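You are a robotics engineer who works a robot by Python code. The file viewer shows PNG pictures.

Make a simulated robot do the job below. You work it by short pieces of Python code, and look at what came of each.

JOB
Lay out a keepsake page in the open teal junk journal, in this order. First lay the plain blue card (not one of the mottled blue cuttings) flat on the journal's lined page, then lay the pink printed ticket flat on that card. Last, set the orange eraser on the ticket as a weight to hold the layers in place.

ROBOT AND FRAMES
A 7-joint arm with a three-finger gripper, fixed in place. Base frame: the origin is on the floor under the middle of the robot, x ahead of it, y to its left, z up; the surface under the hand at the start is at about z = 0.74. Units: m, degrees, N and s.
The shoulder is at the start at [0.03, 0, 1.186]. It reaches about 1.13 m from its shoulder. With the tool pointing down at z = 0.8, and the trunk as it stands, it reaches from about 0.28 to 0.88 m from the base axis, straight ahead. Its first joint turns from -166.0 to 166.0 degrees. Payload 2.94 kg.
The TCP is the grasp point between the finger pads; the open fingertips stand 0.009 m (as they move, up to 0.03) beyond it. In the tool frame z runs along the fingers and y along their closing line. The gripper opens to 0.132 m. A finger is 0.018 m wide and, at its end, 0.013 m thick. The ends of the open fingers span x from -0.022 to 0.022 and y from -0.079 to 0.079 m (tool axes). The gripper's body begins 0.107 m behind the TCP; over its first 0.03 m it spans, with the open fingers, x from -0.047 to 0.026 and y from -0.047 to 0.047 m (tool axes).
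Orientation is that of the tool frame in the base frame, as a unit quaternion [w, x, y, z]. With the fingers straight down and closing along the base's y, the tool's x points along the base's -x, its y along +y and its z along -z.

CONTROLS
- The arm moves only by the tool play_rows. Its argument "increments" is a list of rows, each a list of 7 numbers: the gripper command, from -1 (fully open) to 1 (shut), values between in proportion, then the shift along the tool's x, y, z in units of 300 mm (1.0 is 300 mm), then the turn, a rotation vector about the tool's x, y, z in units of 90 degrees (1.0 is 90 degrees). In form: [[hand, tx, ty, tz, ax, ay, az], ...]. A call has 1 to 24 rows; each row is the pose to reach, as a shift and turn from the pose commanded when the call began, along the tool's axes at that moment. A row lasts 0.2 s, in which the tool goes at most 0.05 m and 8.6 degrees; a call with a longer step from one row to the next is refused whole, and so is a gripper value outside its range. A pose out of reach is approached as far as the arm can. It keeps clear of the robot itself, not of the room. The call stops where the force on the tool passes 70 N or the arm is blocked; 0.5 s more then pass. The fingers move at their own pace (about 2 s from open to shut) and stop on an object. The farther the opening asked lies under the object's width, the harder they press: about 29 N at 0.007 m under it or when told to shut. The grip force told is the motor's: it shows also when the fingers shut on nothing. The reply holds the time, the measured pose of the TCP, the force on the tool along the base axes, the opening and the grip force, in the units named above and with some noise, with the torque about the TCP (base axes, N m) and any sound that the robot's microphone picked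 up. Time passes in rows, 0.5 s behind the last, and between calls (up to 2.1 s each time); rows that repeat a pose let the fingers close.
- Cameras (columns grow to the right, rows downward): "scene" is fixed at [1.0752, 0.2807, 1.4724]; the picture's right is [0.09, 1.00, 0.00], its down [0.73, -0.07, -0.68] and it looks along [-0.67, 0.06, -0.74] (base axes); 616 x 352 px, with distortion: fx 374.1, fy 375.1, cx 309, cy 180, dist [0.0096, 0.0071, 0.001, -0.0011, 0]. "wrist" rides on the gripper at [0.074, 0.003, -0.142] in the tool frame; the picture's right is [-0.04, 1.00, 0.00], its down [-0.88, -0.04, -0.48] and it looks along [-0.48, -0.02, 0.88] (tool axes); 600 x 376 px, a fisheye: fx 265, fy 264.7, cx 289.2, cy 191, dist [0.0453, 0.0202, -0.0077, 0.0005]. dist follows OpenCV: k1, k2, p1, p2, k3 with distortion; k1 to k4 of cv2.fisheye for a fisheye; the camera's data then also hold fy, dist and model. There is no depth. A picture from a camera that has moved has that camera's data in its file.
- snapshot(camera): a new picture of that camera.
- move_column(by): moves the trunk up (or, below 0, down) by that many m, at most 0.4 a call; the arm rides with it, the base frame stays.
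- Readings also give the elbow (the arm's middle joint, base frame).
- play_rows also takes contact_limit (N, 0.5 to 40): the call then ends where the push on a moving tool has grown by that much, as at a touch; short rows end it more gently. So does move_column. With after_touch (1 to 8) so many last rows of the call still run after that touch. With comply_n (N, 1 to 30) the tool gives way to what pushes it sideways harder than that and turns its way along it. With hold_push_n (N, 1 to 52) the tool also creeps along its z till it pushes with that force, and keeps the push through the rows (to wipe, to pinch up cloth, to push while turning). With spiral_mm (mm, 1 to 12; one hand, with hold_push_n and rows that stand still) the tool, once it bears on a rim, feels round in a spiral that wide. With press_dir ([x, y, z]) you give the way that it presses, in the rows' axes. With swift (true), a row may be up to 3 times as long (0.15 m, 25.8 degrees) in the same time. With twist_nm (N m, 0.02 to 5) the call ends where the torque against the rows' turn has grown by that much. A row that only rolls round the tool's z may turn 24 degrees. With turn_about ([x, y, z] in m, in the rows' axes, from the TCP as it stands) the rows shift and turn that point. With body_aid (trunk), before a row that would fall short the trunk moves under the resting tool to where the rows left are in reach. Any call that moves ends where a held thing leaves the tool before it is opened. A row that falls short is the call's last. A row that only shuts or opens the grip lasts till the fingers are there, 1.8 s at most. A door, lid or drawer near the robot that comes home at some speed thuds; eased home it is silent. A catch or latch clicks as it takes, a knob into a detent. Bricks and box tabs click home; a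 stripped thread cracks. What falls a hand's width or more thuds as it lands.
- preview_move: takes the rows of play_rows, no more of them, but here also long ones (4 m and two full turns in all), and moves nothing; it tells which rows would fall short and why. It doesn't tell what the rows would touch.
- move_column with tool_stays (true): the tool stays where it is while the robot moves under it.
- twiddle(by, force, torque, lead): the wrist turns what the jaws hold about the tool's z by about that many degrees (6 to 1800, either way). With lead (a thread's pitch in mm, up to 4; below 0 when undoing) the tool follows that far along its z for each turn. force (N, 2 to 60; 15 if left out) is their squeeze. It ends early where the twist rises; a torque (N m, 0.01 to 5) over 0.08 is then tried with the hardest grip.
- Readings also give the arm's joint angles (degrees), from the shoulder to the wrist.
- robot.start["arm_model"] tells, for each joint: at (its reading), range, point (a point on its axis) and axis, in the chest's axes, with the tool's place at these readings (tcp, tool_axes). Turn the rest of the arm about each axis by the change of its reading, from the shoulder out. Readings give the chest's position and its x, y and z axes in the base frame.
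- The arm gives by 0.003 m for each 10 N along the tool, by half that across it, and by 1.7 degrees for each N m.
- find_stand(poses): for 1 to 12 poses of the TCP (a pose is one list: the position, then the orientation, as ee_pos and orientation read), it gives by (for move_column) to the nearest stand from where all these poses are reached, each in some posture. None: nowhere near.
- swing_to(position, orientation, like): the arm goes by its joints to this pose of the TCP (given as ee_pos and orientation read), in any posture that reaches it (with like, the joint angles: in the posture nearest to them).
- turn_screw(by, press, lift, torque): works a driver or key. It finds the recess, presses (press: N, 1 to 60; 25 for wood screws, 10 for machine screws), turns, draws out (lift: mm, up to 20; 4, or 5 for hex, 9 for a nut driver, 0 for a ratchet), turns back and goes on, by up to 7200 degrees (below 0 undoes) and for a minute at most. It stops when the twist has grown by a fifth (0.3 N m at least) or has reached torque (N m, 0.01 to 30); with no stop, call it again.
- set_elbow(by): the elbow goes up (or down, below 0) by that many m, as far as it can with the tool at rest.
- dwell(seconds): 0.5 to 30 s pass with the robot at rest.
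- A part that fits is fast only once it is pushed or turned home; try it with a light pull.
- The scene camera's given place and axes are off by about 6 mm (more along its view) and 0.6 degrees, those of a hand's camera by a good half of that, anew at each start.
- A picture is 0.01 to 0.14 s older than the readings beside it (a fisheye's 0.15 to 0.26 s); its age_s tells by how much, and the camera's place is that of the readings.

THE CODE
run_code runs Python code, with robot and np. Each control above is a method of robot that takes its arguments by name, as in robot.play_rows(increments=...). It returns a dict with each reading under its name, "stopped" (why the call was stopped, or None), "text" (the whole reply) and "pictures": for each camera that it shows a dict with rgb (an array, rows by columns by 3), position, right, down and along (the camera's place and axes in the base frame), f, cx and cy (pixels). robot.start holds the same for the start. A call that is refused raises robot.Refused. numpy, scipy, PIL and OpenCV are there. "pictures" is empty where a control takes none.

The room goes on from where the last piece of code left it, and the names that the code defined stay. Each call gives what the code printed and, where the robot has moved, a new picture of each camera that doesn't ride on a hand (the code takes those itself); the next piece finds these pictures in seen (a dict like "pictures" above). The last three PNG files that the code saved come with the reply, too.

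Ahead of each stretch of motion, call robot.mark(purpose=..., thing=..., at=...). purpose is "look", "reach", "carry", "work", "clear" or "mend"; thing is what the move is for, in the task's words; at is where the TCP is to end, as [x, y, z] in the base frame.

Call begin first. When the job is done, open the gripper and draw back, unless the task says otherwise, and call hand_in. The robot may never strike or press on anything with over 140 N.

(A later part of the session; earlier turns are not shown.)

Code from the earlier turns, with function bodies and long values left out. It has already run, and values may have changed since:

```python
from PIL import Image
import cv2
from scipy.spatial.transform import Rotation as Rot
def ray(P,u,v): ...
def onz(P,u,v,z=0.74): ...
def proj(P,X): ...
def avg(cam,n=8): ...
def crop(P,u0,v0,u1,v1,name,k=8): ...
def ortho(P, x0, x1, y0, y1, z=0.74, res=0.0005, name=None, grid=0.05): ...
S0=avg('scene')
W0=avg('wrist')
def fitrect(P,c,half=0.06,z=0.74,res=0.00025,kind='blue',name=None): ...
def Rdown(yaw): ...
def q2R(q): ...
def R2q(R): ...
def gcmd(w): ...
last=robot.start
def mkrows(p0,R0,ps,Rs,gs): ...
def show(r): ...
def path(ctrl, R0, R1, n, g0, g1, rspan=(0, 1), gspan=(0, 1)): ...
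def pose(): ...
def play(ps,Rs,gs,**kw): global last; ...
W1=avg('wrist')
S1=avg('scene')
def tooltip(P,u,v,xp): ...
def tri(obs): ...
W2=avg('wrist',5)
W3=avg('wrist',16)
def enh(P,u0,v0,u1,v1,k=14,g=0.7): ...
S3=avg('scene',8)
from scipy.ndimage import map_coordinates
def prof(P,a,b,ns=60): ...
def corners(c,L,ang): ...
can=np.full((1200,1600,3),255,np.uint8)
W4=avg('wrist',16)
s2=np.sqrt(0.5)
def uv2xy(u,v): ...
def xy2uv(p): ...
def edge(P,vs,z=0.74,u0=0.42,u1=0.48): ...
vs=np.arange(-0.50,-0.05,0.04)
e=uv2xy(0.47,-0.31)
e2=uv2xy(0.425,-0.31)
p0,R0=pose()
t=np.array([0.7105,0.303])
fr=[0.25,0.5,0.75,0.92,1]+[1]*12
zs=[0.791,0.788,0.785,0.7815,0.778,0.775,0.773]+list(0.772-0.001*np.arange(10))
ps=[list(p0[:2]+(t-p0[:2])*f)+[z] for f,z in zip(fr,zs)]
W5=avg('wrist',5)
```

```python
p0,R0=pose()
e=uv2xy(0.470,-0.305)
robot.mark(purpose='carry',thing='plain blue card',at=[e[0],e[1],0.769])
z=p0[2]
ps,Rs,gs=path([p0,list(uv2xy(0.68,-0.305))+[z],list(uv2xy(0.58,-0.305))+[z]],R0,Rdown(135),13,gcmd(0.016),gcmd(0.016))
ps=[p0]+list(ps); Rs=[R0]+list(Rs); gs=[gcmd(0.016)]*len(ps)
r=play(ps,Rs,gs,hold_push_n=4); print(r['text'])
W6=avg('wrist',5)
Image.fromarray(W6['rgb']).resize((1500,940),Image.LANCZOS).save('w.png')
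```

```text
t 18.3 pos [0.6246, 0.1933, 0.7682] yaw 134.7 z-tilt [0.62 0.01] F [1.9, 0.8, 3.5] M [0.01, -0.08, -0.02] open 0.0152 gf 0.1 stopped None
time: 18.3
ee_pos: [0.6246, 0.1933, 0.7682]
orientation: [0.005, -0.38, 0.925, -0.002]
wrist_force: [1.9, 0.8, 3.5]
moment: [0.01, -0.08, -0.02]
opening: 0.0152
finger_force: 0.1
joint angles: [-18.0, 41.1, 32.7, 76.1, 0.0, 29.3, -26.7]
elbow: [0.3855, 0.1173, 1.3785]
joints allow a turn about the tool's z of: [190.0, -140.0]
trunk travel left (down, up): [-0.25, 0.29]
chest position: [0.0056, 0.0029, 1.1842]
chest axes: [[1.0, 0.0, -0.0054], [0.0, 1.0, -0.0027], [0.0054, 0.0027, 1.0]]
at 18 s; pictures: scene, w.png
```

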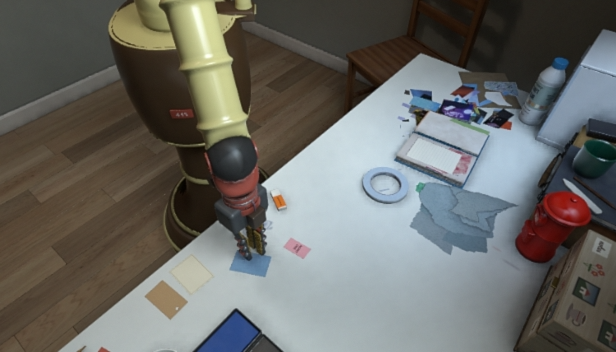

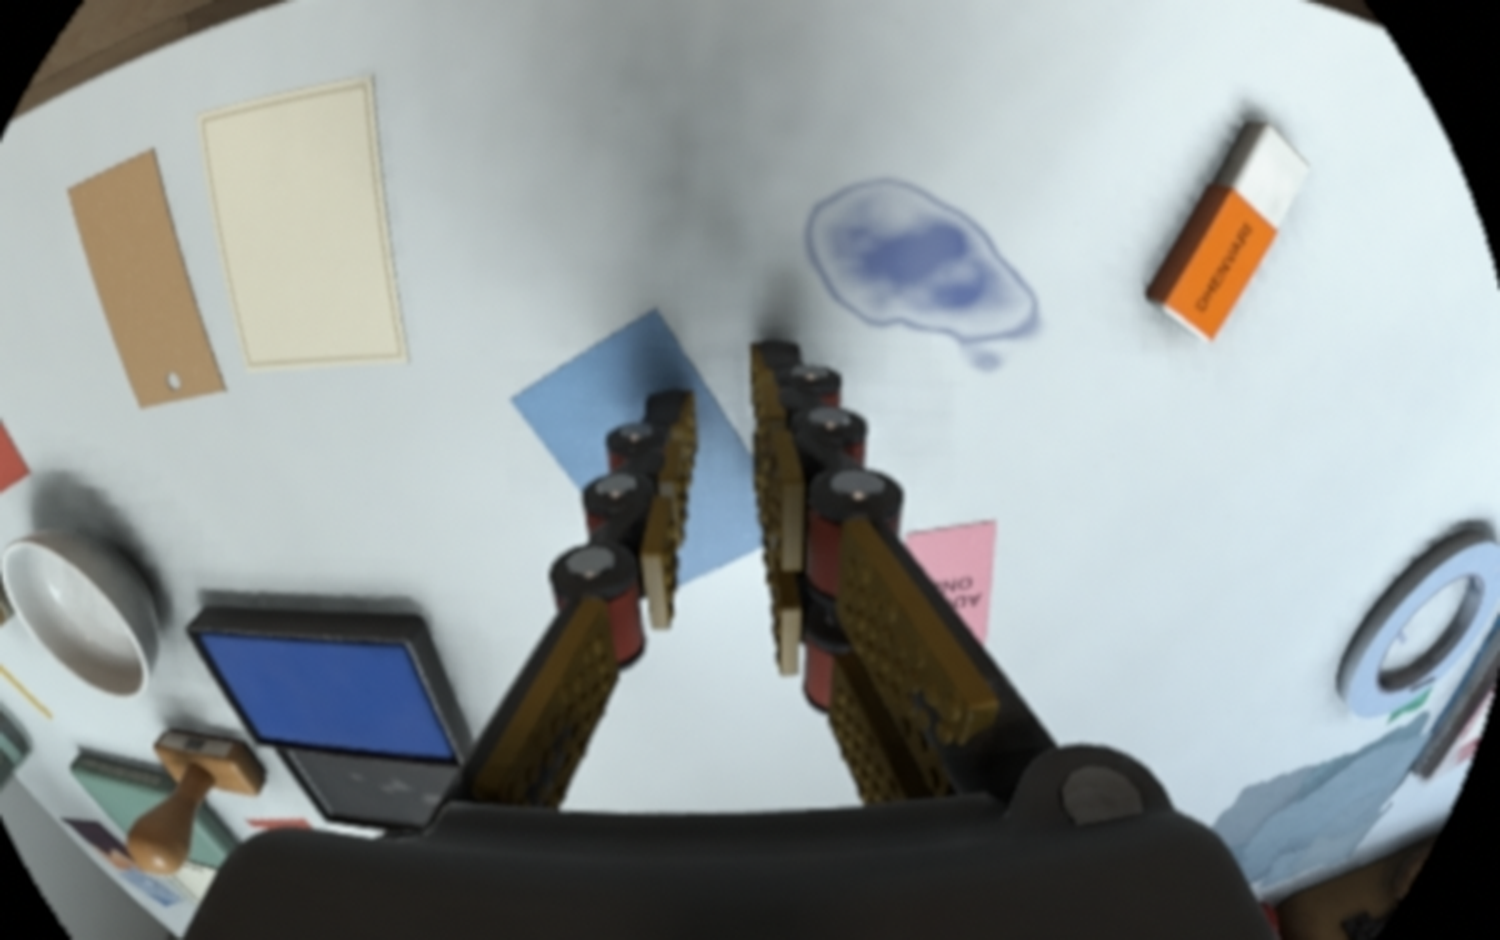

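```python
pts=[onz(W6,u/2.5-.3,v/2.5-.3,0.7405)[:2] for u,v in((657,308),(511,399),(757,462),(682,585),(760,548))]
print(np.round(pts,4))
a=pts[2]-pts[0]; a/=np.linalg.norm(a); b=pts[1]-pts[0]; print('len',np.linalg.norm(b),'angs',np.degrees(np.arctan2(a[1],a[0])),np.degrees(np.arctan2(b[1],b[0]))+90)
cc=(pts[0]+pts[1])/2+a*0.04; print('centre',cc,xy2uv(cc))
S6=avg('scene',5); ortho(S6,0.55,0.75,0.1,0.35,res=0.00025,name='a.png',grid=0.02)
from scipy.optimize import minimize
def rot2(a): return np.array([[np.cos(a),-np.sin(a)],[np.sin(a),np.cos(a)]])
def fingerpts(w,pad=0.008):
    P=[];wt=[]
    for xs,sg,f in(((-0.009,0.009),-1,0.5),((0.004,0.022),1,0.25),((-0.022,-0.004),1,0.25)):
        for x in xs:
            for y in (w/2,w/2+pad): P.append((x,sg*y)); wt.append(f/4)
    return np.array(P),np.array(wt)
def simslide(traj,c,ang,L,w,ratio,visc=None,sub=4):
    # traj: list of (x,y,yaw of tool y, deg)
    FP,wt0=fingerpts(w); c=np.array(c,float); ang=np.radians(ang); T=np.array(traj,float)
    T=np.stack([np.interp(np.arange(0,len(T)-1+1e-9,1/sub),np.arange(len(T)),T[:,k]) for k in range(3)],1)
    def world(t):
        a=np.radians(t[2]); y=np.array([np.cos(a),np.sin(a)]); x=np.array([-y[1],y[0]]); return t[:2]+FP[:,:1]*x+FP[:,1:]*y
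    K=np.array([(1,1),(1,-1),(-1,1),(-1,-1)])*np.array(L)/2
    for t0,t1 in zip(T[:-1],T[1:]):
        A=world(t0); dA=world(t1)-A; loc=(A-c)@rot2(ang); on=(abs(loc[:,0])<L[0]/2)&(abs(loc[:,1])<L[1]/2)
        if not on.any(): continue
        wt=wt0[on]/wt0[on].sum(); m=wt@loc[on]; kw=np.clip(0.25*(1+K[:,0]*m[0]/(L[0]/2)**2+K[:,1]*m[1]/(L[1]/2)**2),0,None); kw/=kw.sum()
        rk=K@rot2(ang).T; rf=A[on]-c; sc=1000
        def D(q):
            vk=q[:2]+q[2]*25*np.stack([-rk[:,1],rk[:,0]],1); vf=q[:2]+q[2]*25*np.stack([-rf[:,1],rf[:,0]],1)-dA[on]*sc
            e=1e-4 if visc is None else (visc*0.2/sub*sc)**2
            return kw@np.sqrt((vk**2).sum(1)+e)+ratio*wt@np.sqrt((vf**2).sum(1)+e)
        q=minimize(D,np.r_[dA.mean(0)*sc,0],method='BFGS').x
        c+=q[:2]/sc; ang+=q[2]*25/sc
    return c.round(4),round(np.degrees(ang),1)
def yawof(R): y=R.apply([0,1,0]); return np.degrees(np.arctan2(y[1],y[0]))%360
traj1=[(p[0],p[1],yawof(R)) for p,R in zip(ps,Rs)]
for ratio in (1.0,1.05,1.1,1.2,1.4,2.0):
    print(ratio,simslide(traj1,(0.7155,0.288),108.8,(0.08,0.05),0.016,ratio),simslide(traj1,(0.7155,0.288),108.8,(0.08,0.05),0.016,ratio,visc=0.01))
```

```text
[[0.6125 0.16  ]
 [0.6602 0.1451]
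 [0.628  0.2107]
 [0.6771 0.2239]
 [0.6494 0.2324]]
len 0.05004188260121058 angs 72.96348193235295 72.65114736590401
centre [0.64806669 0.19076971] [ 0.59314691 -0.32335779]
1.0 (array([0.666 , 0.2135]), np.float64(100.3)) (array([0.6854, 0.2409]), np.float64(104.2))
1.05 (array([0.642 , 0.1923]), np.float64(82.0)) (array([0.6669, 0.2167]), np.float64(100.0))
1.1 (array([0.6221, 0.1843]), np.float64(58.2)) (array([0.66 , 0.208]), np.float64(94.8))
1.2 (array([0.6147, 0.1828]), np.float64(47.3)) (array([0.6513, 0.1996]), np.float64(87.1))
1.4 (array([0.6137, 0.1828]), np.float64(45.8)) (array([0.6414, 0.1925]), np.float64(77.7))
2.0 (array([0.6133, 0.1828]), np.float64(45.1)) (array([0.6296, 0.1866]), np.float64(64.2))
at 18 s; pictures: a.png
```

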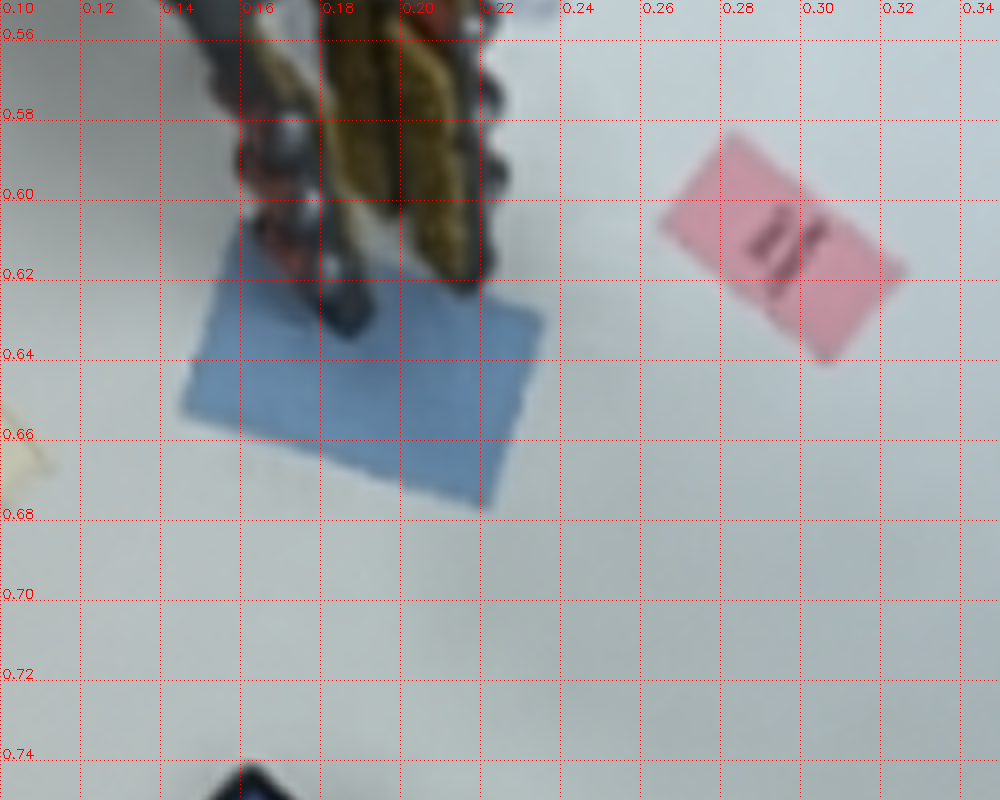

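```python
def edgeoff(P,a,b,t0,t1,z=0.7405,half=0.005):
    d=(b-a)/np.linalg.norm(b-a); n=np.array([-d[1],d[0]]); s=np.arange(-half,half+1e-9,0.0001); out=[]
    for t in np.linspace(t0,t1,25):
        uv=proj(P,[list(a+(b-a)*t+n*k)+[z] for k in s])
        ch=[map_coordinates(P['rgb'][...,c].astype(float),[uv[:,1],uv[:,0]],order=3) for c in (0,2)]
        f=ch[0]; lo=f[:12].mean(); hi=f[-12:].mean(); f=(f-lo)/(hi-lo)
        i=np.argmax(f>0.5); out.append(np.interp(0.5,f[i-1:i+1],s[i-1:i+1]))
    return round(1000*np.median(out),2)
C=corners((0.7101,0.2899),(0.08,0.05),109.2); print(np.round(C,3))
for nm,P in (('S0',S0),('S1',S1),('S3',S3)):
    print(nm,[edgeoff(P,C[0],C[1],0.85,0.95),edgeoff(P,C[1],C[2],0.2,0.8),edgeoff(P,C[2],C[3],0.08,0.3),edgeoff(P,C[2],C[3],0.85,0.95),edgeoff(P,C[3],C[0],0.15,0.5)])
# blink comparison of the fingers, squeezed on the table (W3) and free (W4)
g=lambda P:cv2.resize(cv2.cvtColor(P['rgb'][125:230,195:400],cv2.COLOR_RGB2GRAY),None,fx=7,fy=7,interpolation=cv2.INTER_CUBIC)
Image.fromarray(np.clip(np.stack([g(W3),g(W4),g(W4)],2)*1.8,0,255).astype(np.uint8)).save('a.png')
Image.fromarray(np.hstack([enh(W5,250,125,330,195,9),enh(W6,250,125,330,195,9)])).save('b.png')
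```

```text
[[0.673 0.319]
 [0.7   0.244]
 [0.747 0.26 ]
 [0.721 0.336]]
S0 [np.float64(-0.26), np.float64(-0.97), np.float64(-0.71), np.float64(-1.4), np.float64(-0.14)]
S1 [np.float64(-0.32), np.float64(-1.01), np.float64(-0.85), np.float64(-1.42), np.float64(-0.06)]
S3 [np.float64(0.27), np.float64(-0.87), np.float64(-1.41), np.float64(-1.46), np.float64(-0.3)]
at 18 s; pictures: a.png, b.png
```

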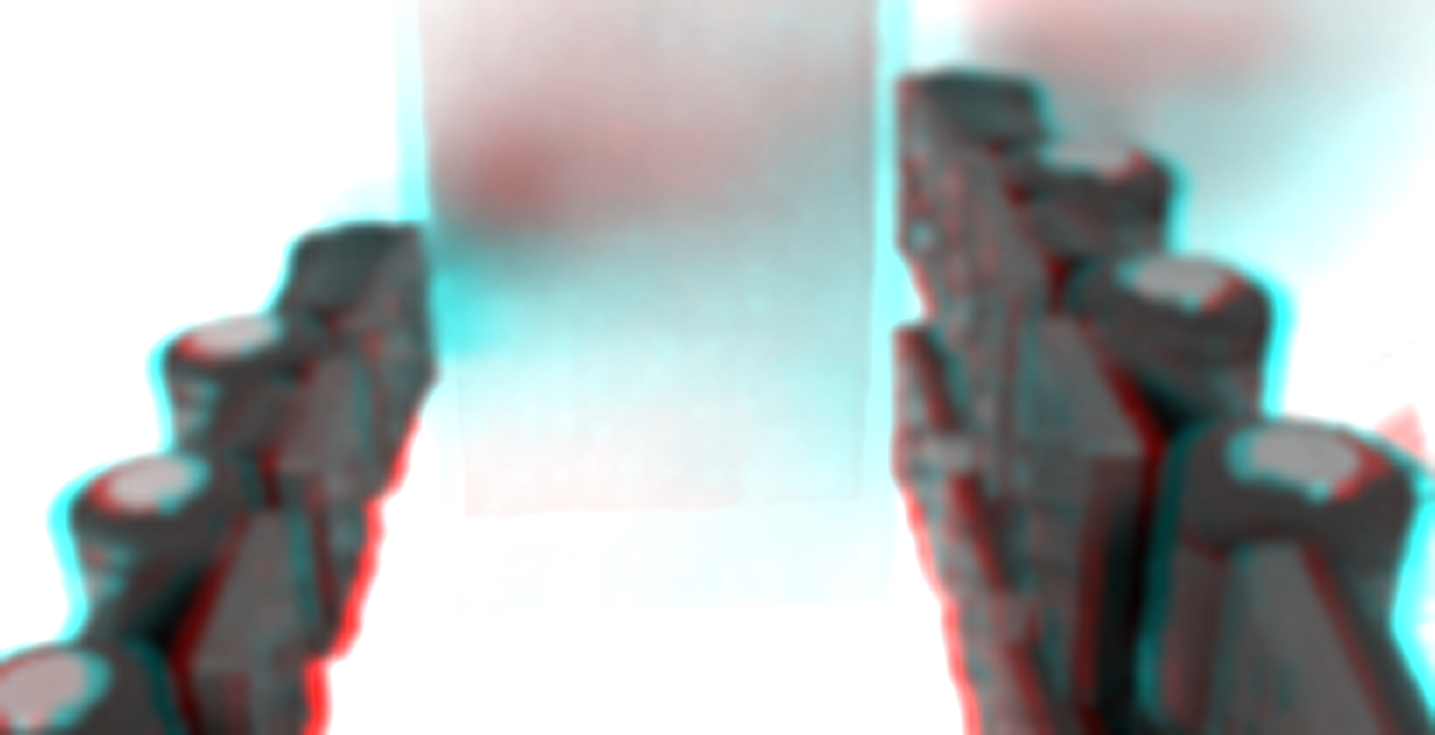

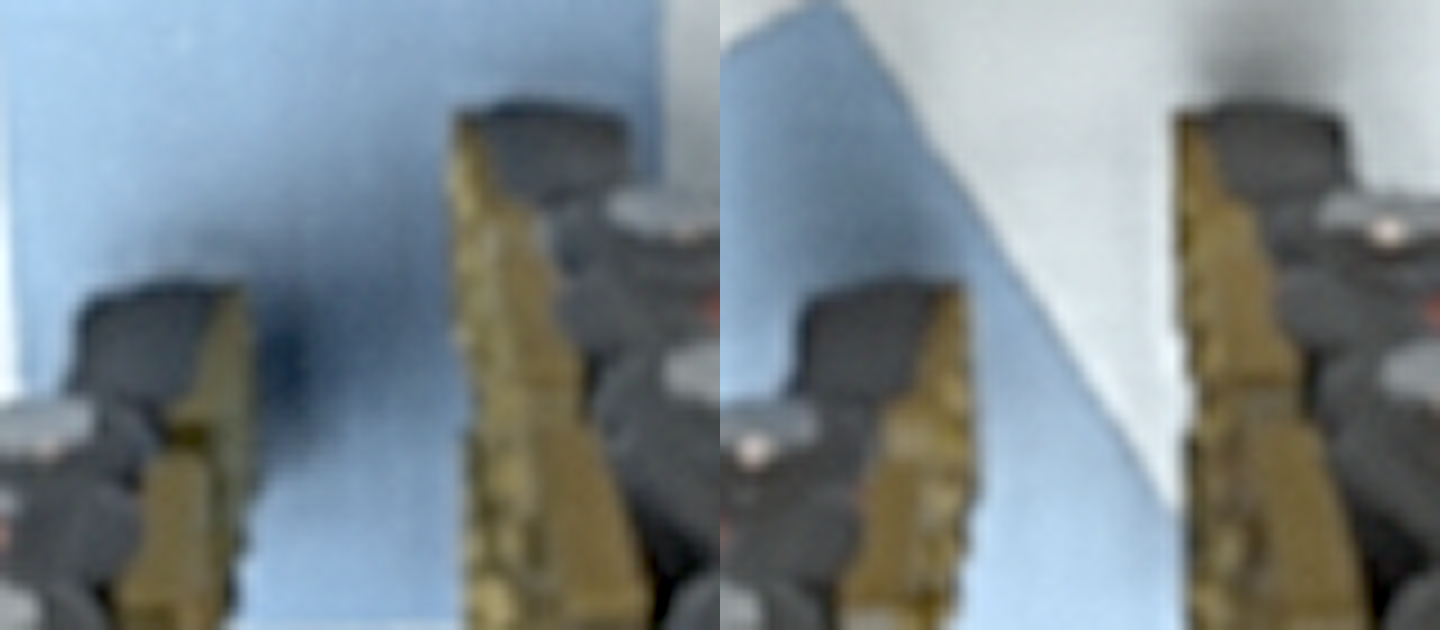

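```python
print([robot.snapshot(camera='wrist')['pictures']['wrist']['position'] for _ in range(3)])
Rc=Rdown(135)
def pose(): return np.array(last['ee_pos']),Rc
def play(ps,Rs,gs,p0=None,**kw):
    global last,Rc
    if p0 is None: p0=np.array(last['ee_pos'])
    last=robot.play_rows(increments=mkrows(p0,Rc,ps,Rs,gs),**kw); Rc=Rs[len(Rs)-1]; show(last); return last
def Rt(yaw,rx=0,ry=0): return Rdown(yaw)*Rot.from_rotvec(np.radians([rx,ry,0]))
def dirv(a): a=np.radians(a); return np.array([np.cos(a),np.sin(a)])
cc=np.array([0.6481,0.1908])+0.0012*dirv(135)
t=cc-0.003*dirv(72.8)
p0,R0=pose()
robot.mark(purpose='mend',thing='plain blue card',at=[t[0],t[1],0.763])
ps,Rs,gs=path([p0+[0,0,0.005],p0+[0,0,0.025],list(t)+[0.79],list(t)+[0.772]],R0,Rt(72.8,1.2),11,gcmd(0.016),gcmd(0.098),gspan=(0,0.45))
r=play([p0+[0,0,0.005]]+list(ps),[R0]+list(Rs),[gcmd(0.016)]+list(gs))
W7=avg('wrist',5)
Image.fromarray(W7['rgb']).resize((1500,940),Image.LANCZOS).save('w.png')
print(fitrect(W7,cc,z=0.7405))
```

```text
[array([0.5684, 0.1448, 0.911 ]), array([0.5684, 0.1448, 0.911 ]), array([0.5684, 0.1448, 0.911 ])]
t 21.0 pos [0.646, 0.1884, 0.7715] yaw 72.4 z-tilt [-0.08 -1.26] F [0.0, 0.8, 0.1] M [0.01, -0.01, -0.03] open 0.0982 gf 0.1 stopped None
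(array([0.6491, 0.1873]), array([0.0763, 0.0487]), np.float64(65.1))
at 21 s; pictures: scene, w.png
```

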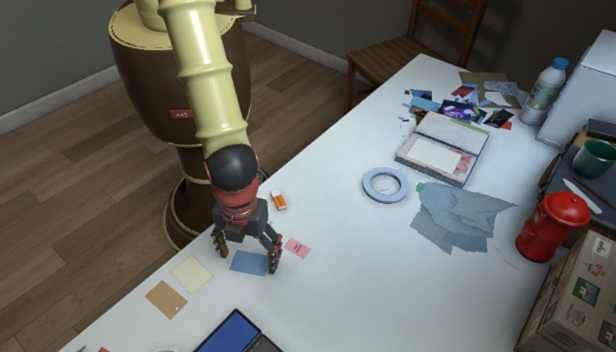

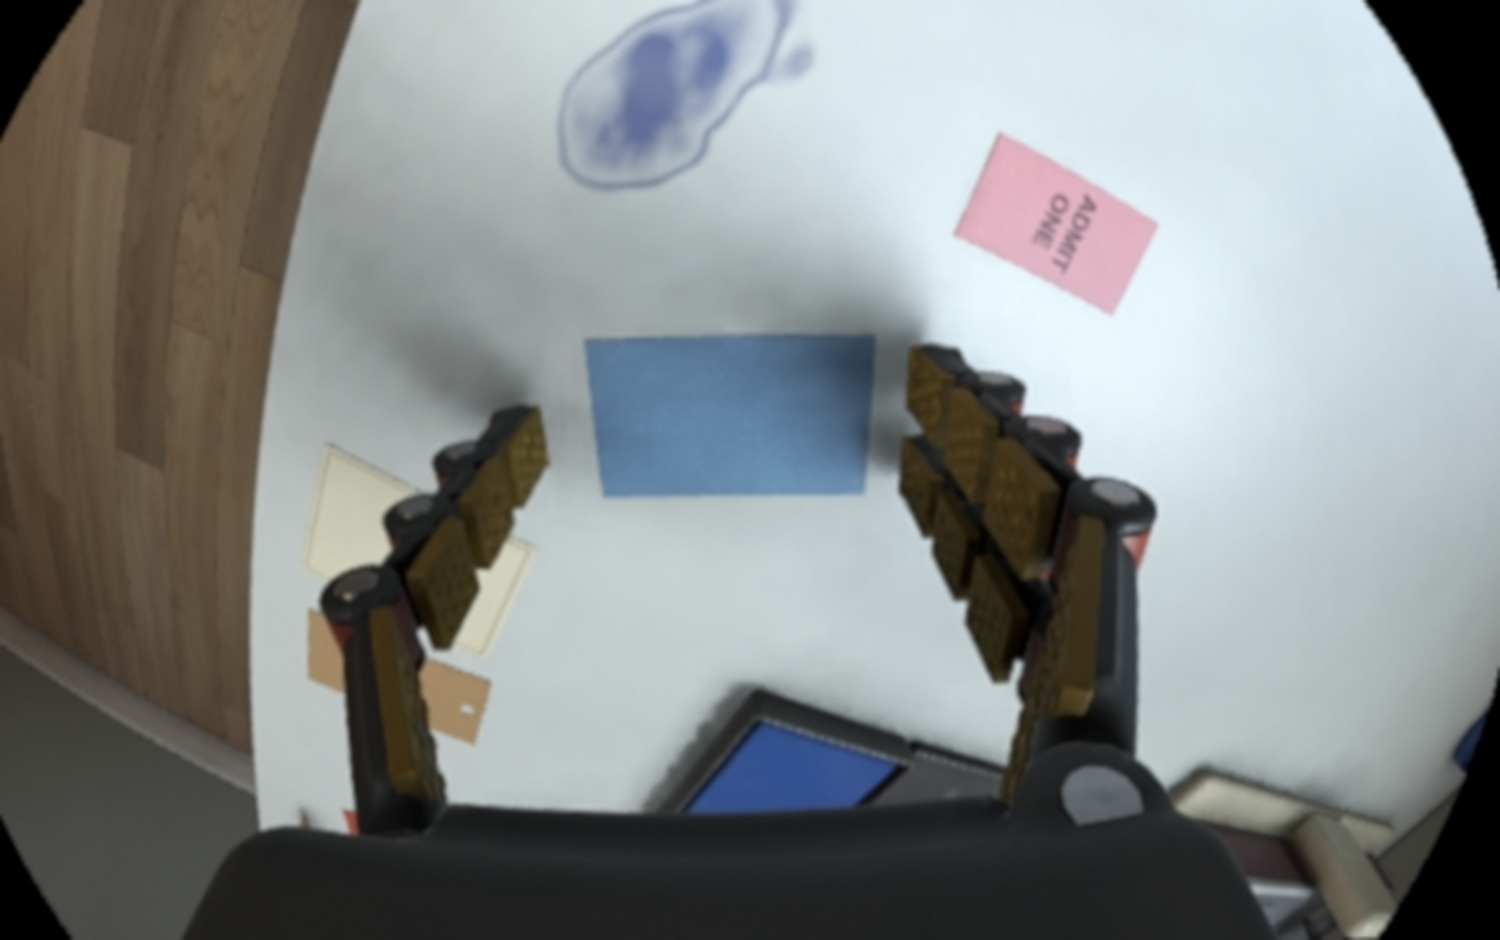

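```python
def rect_from(P,px,z=0.7405,k=2.5):
    Q=np.array([onz(P,(u+.5)/k-.5,(v+.5)/k-.5,z)[:2] for u,v in px]); c=Q.mean(0)
    a=(Q[1]-Q[0]+Q[2]-Q[3])/2; b=(Q[3]-Q[0]+Q[2]-Q[1])/2
    return c.round(4),np.linalg.norm(a).round(4),np.linalg.norm(b).round(4),round(np.degrees(np.arctan2(a[1],a[0]))%360,1),round(np.degrees(np.arctan2(b[1],b[0]))%360,1)
print(rect_from(W7,[(585,340),(875,335),(864,492),(603,496)]))
print('ticket',rect_from(W7,[(1000,131),(1158,224),(1113,316),(953,235)]))
p0,R0=pose()
robot.mark(purpose='reach',thing='plain blue card',at=[p0[0],p0[1],0.763])
dz=[0.003,0.0055]+list(0.0067+0.0012*np.arange(9))
r=play([p0-[0,0,d] for d in dz],[R0]*len(dz),[gcmd(0.098)]*len(dz),contact_limit=2.5)
if r['stopped']:
    p0,R0=pose(); z=p0[2]
    robot.mark(purpose='carry',thing='plain blue card',at=list(uv2xy(0.455,-0.345))+[z])
    Rad=0.19; arc=Rad*np.radians(27.8); n=13
    v=np.minimum(1,np.minimum(np.arange(n)+0.7,n-0.3-np.arange(n))/3.0); S_=np.cumsum(v)/v.sum()*(arc+0.006)
    ps=[p0,p0];Rs=[R0,R0]
    for s_ in S_:
        s1=min(s_,0.006); s_a=s_-s1; th=np.degrees(s_a/Rad)
        p=p0[:2]+s1*dirv(252.8)+2*Rad*np.sin(np.radians(th/2))*dirv(252.8-th/2)
        ps.append(list(p)+[z]); Rs.append(Rt(72.8-th,1.2))
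    r=play(ps,Rs,[gcmd(0.098)]*len(ps),hold_push_n=3.5)
W8=avg('wrist',5)
Image.fromarray(W8['rgb']).resize((1500,940),Image.LANCZOS).save('w.png')
```

```text
(array([0.6485, 0.1896]), np.float64(0.0799), np.float64(0.0497), np.float64(71.4), np.float64(341.3))
ticket (array([0.6237, 0.2941]), np.float64(0.0555), np.float64(0.0301), np.float64(49.9), np.float64(320.5))
t 22.8 pos [0.6466, 0.1878, 0.7638] yaw 72.6 z-tilt [-0.06 -1.15] F [-0.2, 0.9, 0.2] M [0.03, 0.0, 0.0] open 0.0982 gf 0.1 stopped stopped in row 7: the force on the tool changed by as much as was asked; the commanded pose now lies on the row's line, as far along as the tool got
t 26.1 pos [0.597, 0.1042, 0.7631] yaw 45.0 z-tilt [-0.46 -0.8 ] F [0.7, 1.1, 2.0] M [0.14, -0.14, 0.04] open 0.0981 gf 1.4 stopped None
at 26 s; pictures: scene, w.png
```

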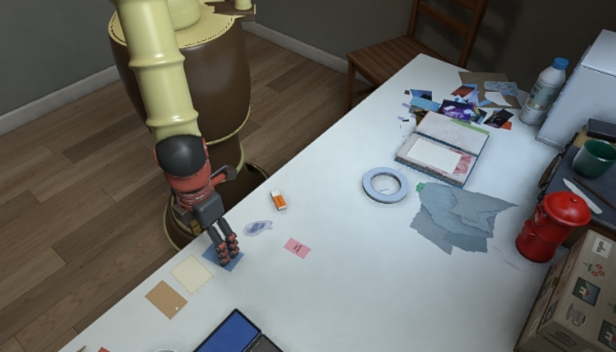

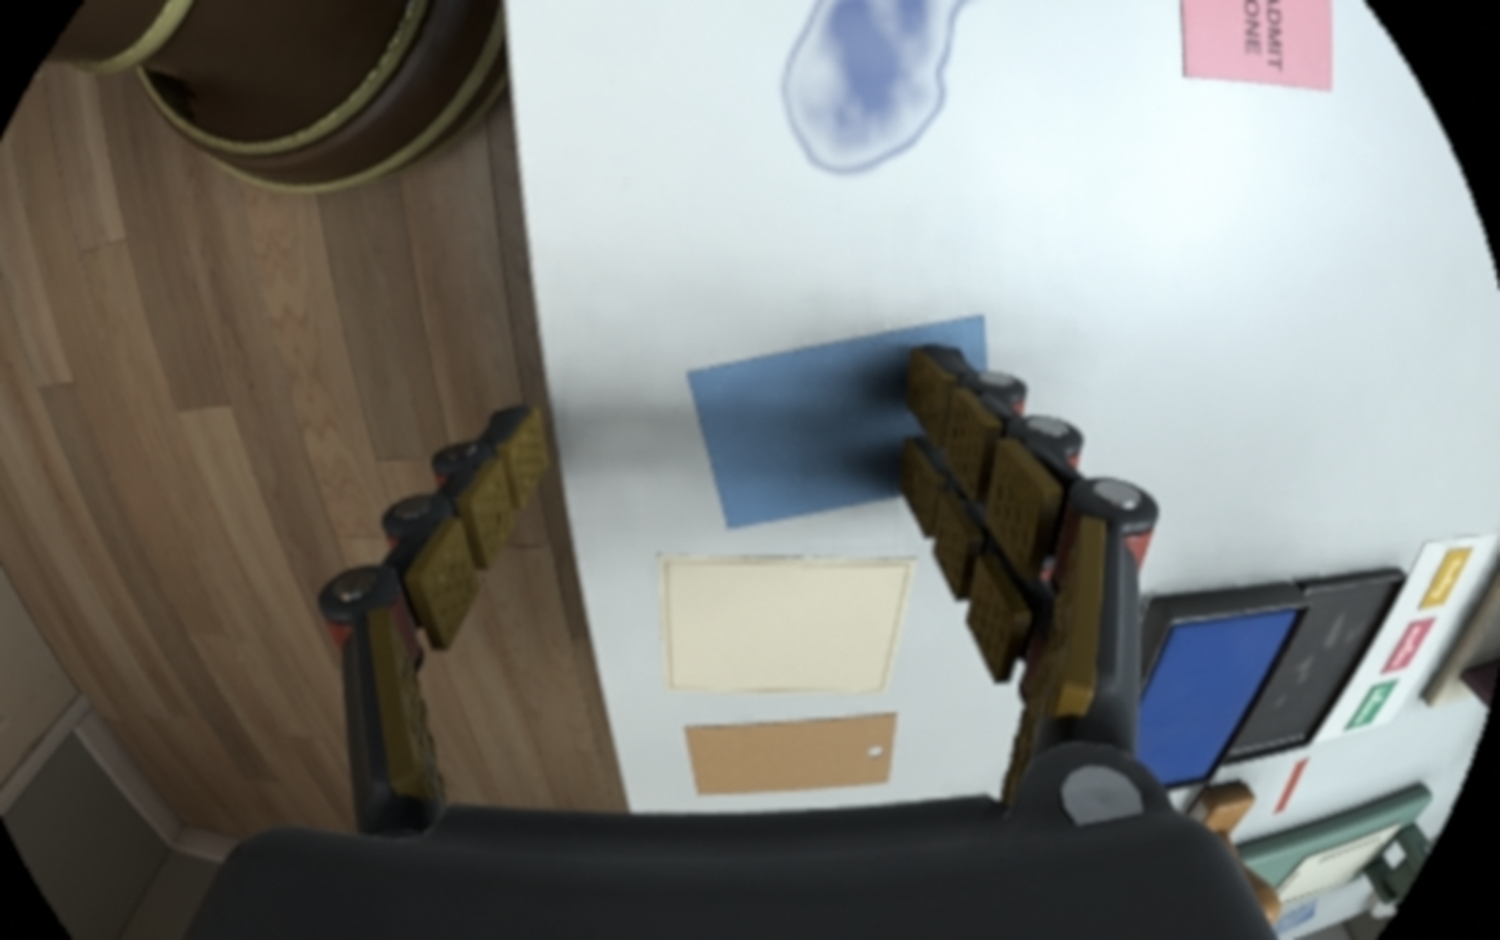

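```python
def card3(P,front_a,rear_a,front_b,L=0.08,z=0.7405,k=2.5):
    A,B,C_=[onz(P,(u+.5)/k-.5,(v+.5)/k-.5,z)[:2] for u,v in (front_a,rear_a,front_b)]
    a=(B-A)/np.linalg.norm(B-A); c=(A+C_)/2+a*L/2
    return xy2uv(c).round(4),round(np.degrees(np.arctan2(a[1],a[0])),1),np.linalg.norm(B-A).round(4),np.linalg.norm(C_-A).round(4)
print(card3(W8,(687,372),(984,315),(727,528)),'edge',edge(W8,[-0.38,-0.32,-0.29,-0.26]))
p0,R0=pose(); z=p0[2]
d0=p0[:2]+0.053*dirv(45); print('pads',xy2uv(d0))
robot.mark(purpose='carry',thing='plain blue card',at=list(uv2xy(0.42,-0.335))+[z])
n=10; ps=[p0];Rs=[R0]
for f in np.arange(1,n+1)/n:
    yaw=45-10*f; d=d0+uv2xy(-0.040*f,0.005*f)
    ps.append(list(d-0.053*dirv(yaw))+[z]); Rs.append(Rt(yaw,1.2))
r=play(ps,Rs,[gcmd(0.098)]*len(ps),hold_push_n=7)
W9=avg('wrist',5)
Image.fromarray(W9['rgb']).resize((1500,940),Image.LANCZOS).save('w.png')
```

```text
(array([ 0.5309, -0.349 ]), np.float64(55.2), np.float64(0.0806), np.float64(0.0501)) edge [0.4478 0.4486 0.4488 0.449 ]
pads [ 0.54882327 -0.34846222]
t 28.8 pos [0.5617, 0.0874, 0.7625] yaw 34.7 z-tilt [ 0.15 -0.21] F [2.6, 2.1, 7.7] M [0.32, -0.35, 0.01] open 0.0992 gf 3.4 stopped None
at 29 s; pictures: scene, w.png
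```

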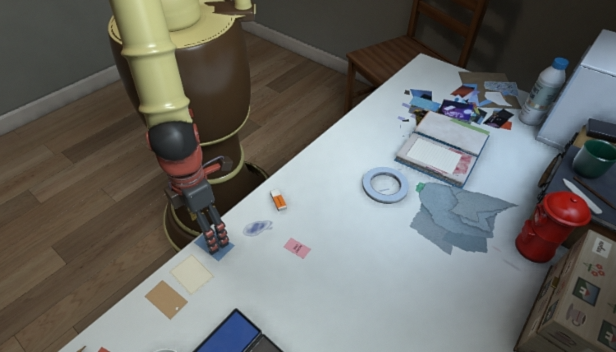

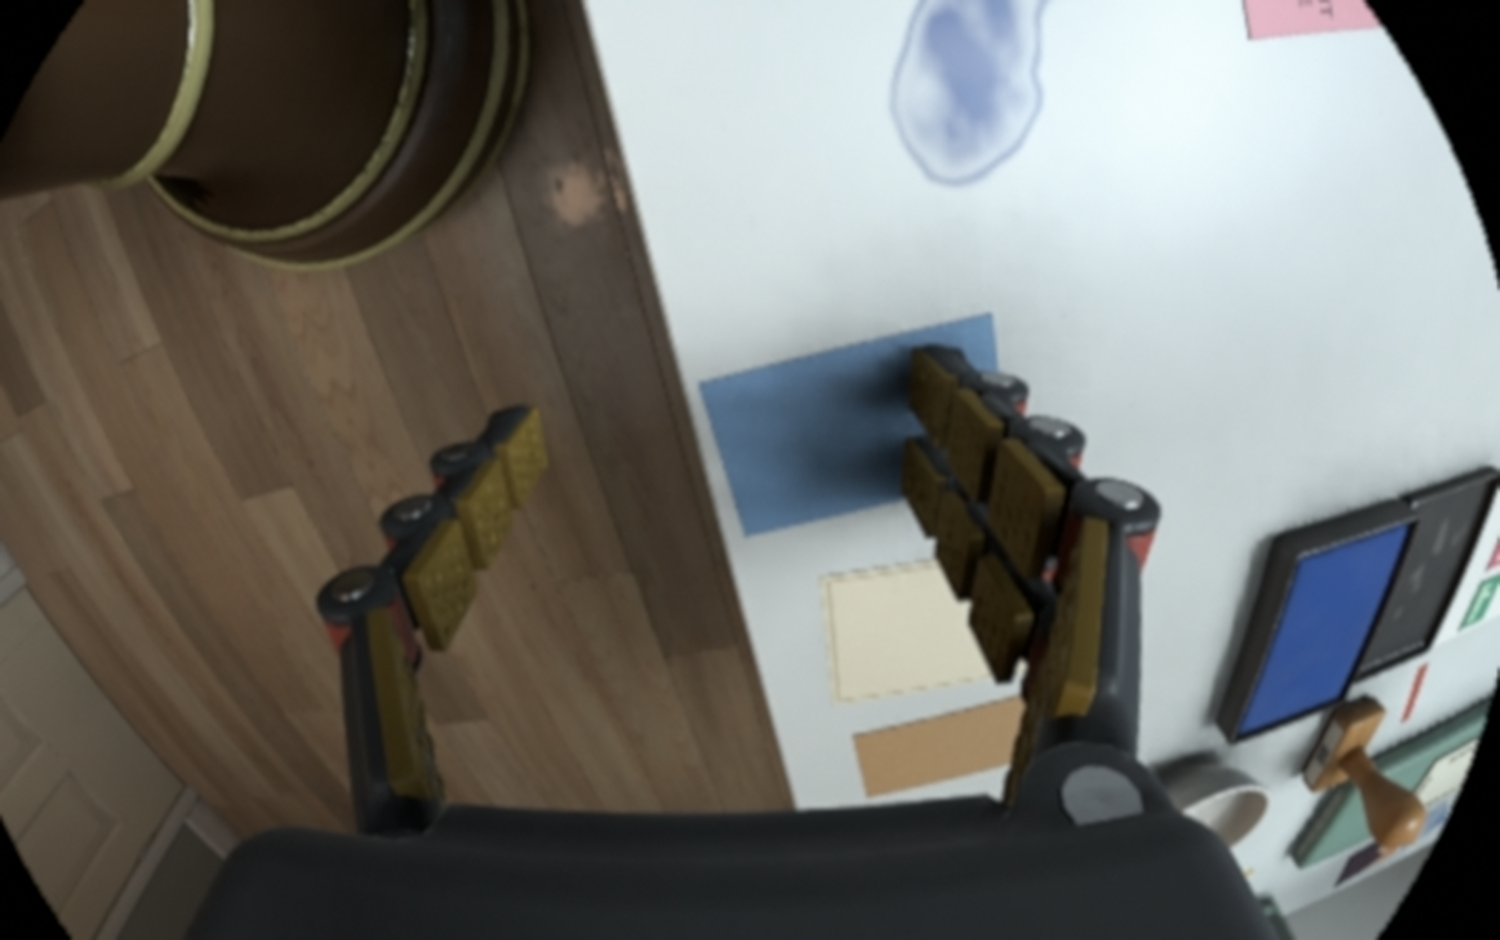

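```python
cu,ang,_,_=card3(W9,(699,383),(991,313),(746,537)); eu=edge(W9,[-0.40,-0.38,-0.31,-0.29,-0.26],u0=0.43,u1=0.452); print(cu,ang,eu)
du=cu[0]-(np.median(eu)+0.0055); print(du)
p0,R0=pose(); z=p0[2]
d0=p0[:2]+0.053*dirv(35)
robot.mark(purpose='carry',thing='plain blue card',at=list(p0[:2]+uv2xy(-du,0))+[z])
n=9; ps=[];Rs=[]
dy=(45-ang)*1.2
for f in np.arange(1,n+1)/n:
    yaw=35+dy*f; d=d0+uv2xy(-du*f,0.002*f)
    ps.append(list(d-0.053*dirv(yaw))+[z]); Rs.append(Rt(yaw,1.2))
r=play(ps,Rs,[gcmd(0.098)]*len(ps),hold_push_n=7)
W10=avg('wrist',5)
Image.fromarray(W10['rgb']).resize((1500,940),Image.LANCZOS).save('w.png')
```

```text
[ 0.4971 -0.3421] 47.8 [0.4512 0.4514 0.4516 0.4516 0.452 ]
0.03999999999999998
t 31.0 pos [0.5286, 0.0632, 0.762] yaw 31.6 z-tilt [ 0.04 -0.16] F [1.5, 2.9, 7.3] M [0.3, -0.34, 0.01] open 0.0992 gf 2.7 stopped None
at 31 s; pictures: scene, w.png
```

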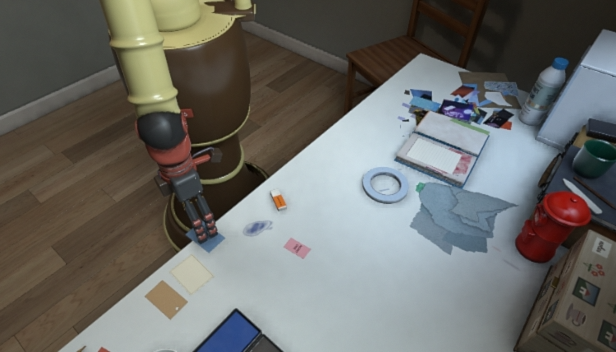

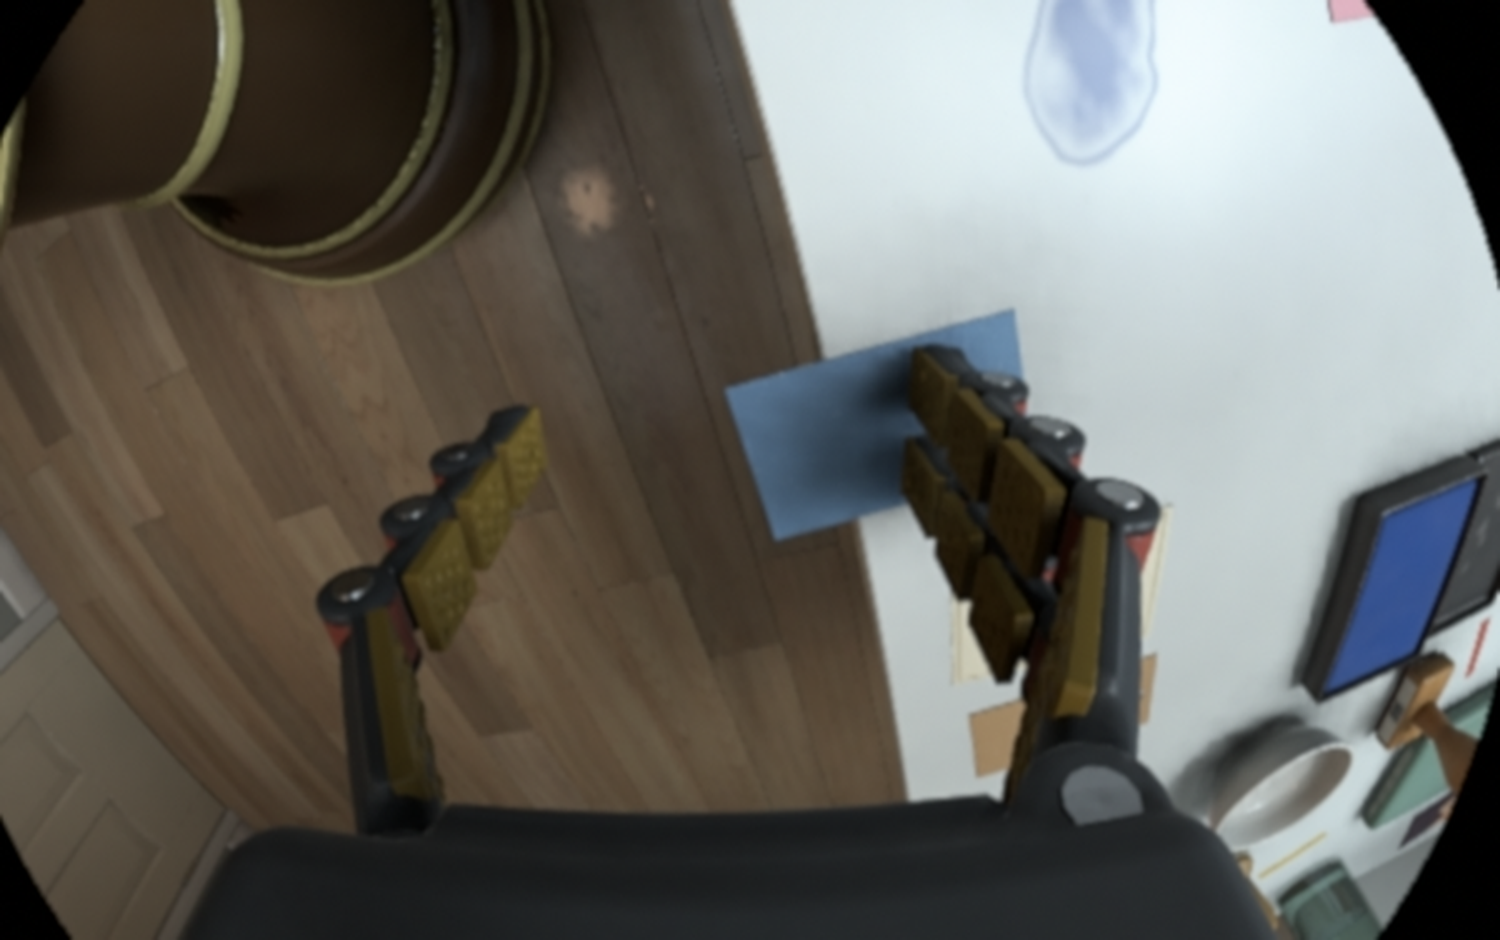

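```python
cu,ang,l1,l2=card3(W10,(725,389),(1014,309),(776,541)); eu=edge(W10,[-0.40,-0.38,-0.30,-0.29,-0.26],u0=0.435,u1=0.462); print(cu,ang,l1,l2,eu)
du=cu[0]-(np.median(eu)+0.0045); print(du)
p0,R0=pose(); z=p0[2]
robot.mark(purpose='carry',thing='plain blue card',at=list(p0[:2]+uv2xy(-du,0))+[z])
n=4
r=play([list(p0[:2]+uv2xy(-du*f,0))+[z] for f in np.arange(1,n+1)/n],[R0]*n,[gcmd(0.098)]*n,hold_push_n=7)
W11=avg('wrist',5)
crop(W11,250,100,450,250,'a.png',7)
```

```text
[ 0.4636 -0.3418] 46.7 0.0806 0.0509 [0.4496 0.4498 0.4498 0.45   0.4502]
0.00930000000000003
t 32.3 pos [0.5221, 0.058, 0.7628] yaw 31.6 z-tilt [-0.01 -0.26] F [1.4, 2.6, 8.1] M [0.27, -0.37, 0.04] open 0.0988 gf 3.1 stopped None
at 32 s; pictures: scene, a.png
```

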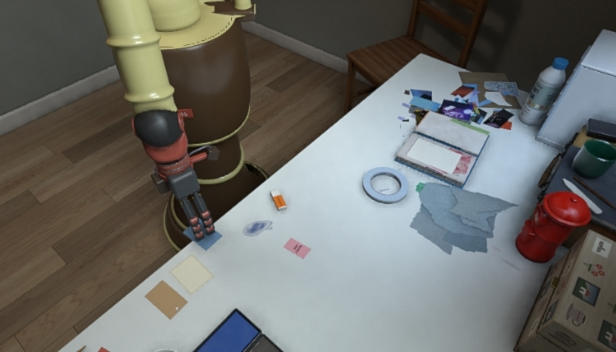

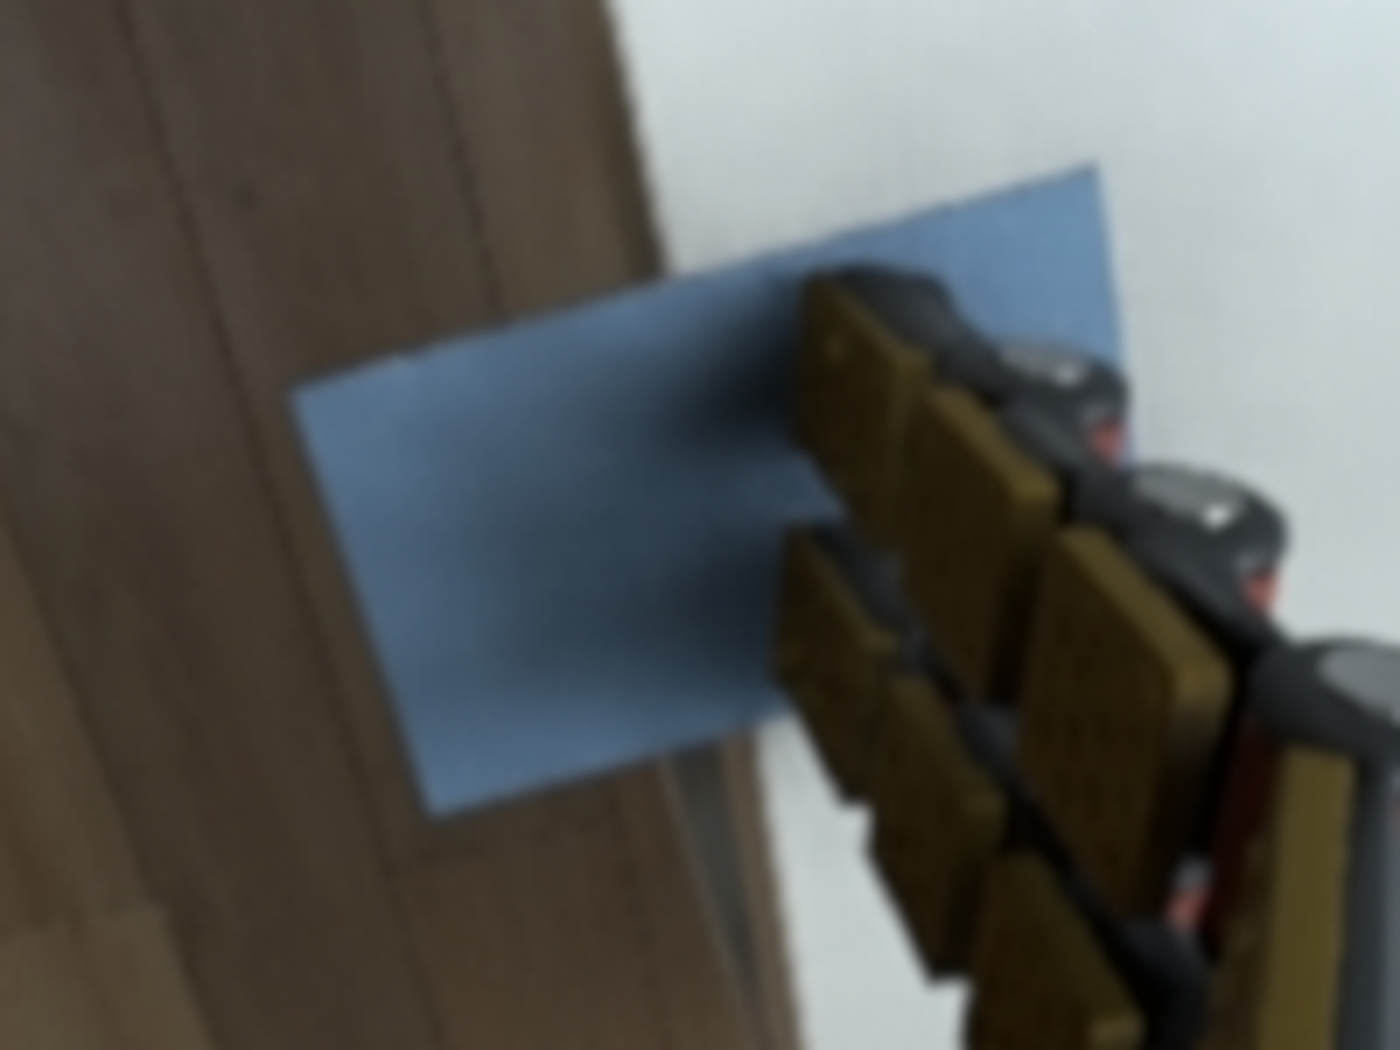

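```python
def cpx(P,u0,v0,k,pts,z=0.7405): return np.array([xy2uv(onz(P,u0+(u+.5)/k-.5,v0+(v+.5)/k-.5,z)[:2]) for u,v in pts])
Q=cpx(W11,250,100,7,[(290,395),(1098,160),(432,822),(670,277),(752,725)]); print(Q.round(4))
ov=(Q[3,0]+Q[4,0]-Q[0,0]-Q[2,0])/2; print('overhang',ov)
assert ov<0.0375
vmid=(Q[0,1]+Q[2,1])/2
p0,R0=pose()
t=uv2xy(0.4245,vmid)
robot.mark(purpose='reach',thing='plain blue card',at=[t[0],t[1],0.766])
b=np.r_[uv2xy(0.001,0),0]
ps,Rs,gs=path([p0+b+[0,0,0.009],p0+[0,0,0.035],list(t)+[0.795],list(t)+[0.779]],R0,Rdown(136.5),16,gcmd(0.098),gcmd(0.060),gspan=(0.15,0.6))
r=play([p0+b+[0,0,0.003],p0+b+[0,0,0.009]]+list(ps),[R0,R0]+list(Rs),[gcmd(0.098)]*2+list(gs))
W12=avg('wrist',5)
crop(W12,200,100,400,260,'a.png',7)
```

```text
[[ 0.4141 -0.3177]
 [ 0.4949 -0.3142]
 [ 0.4155 -0.3688]
 [ 0.4516 -0.3157]
 [ 0.4512 -0.3665]]
overhang 0.03660689842677761
t 36.5 pos [0.5414, 0.0557, 0.7757] yaw 136.4 z-tilt [ 0.2  -0.17] F [0.3, -0.2, -0.4] M [0.0, -0.02, -0.02] open 0.0605 gf 0.1 stopped None
at 37 s; pictures: scene, a.png
```

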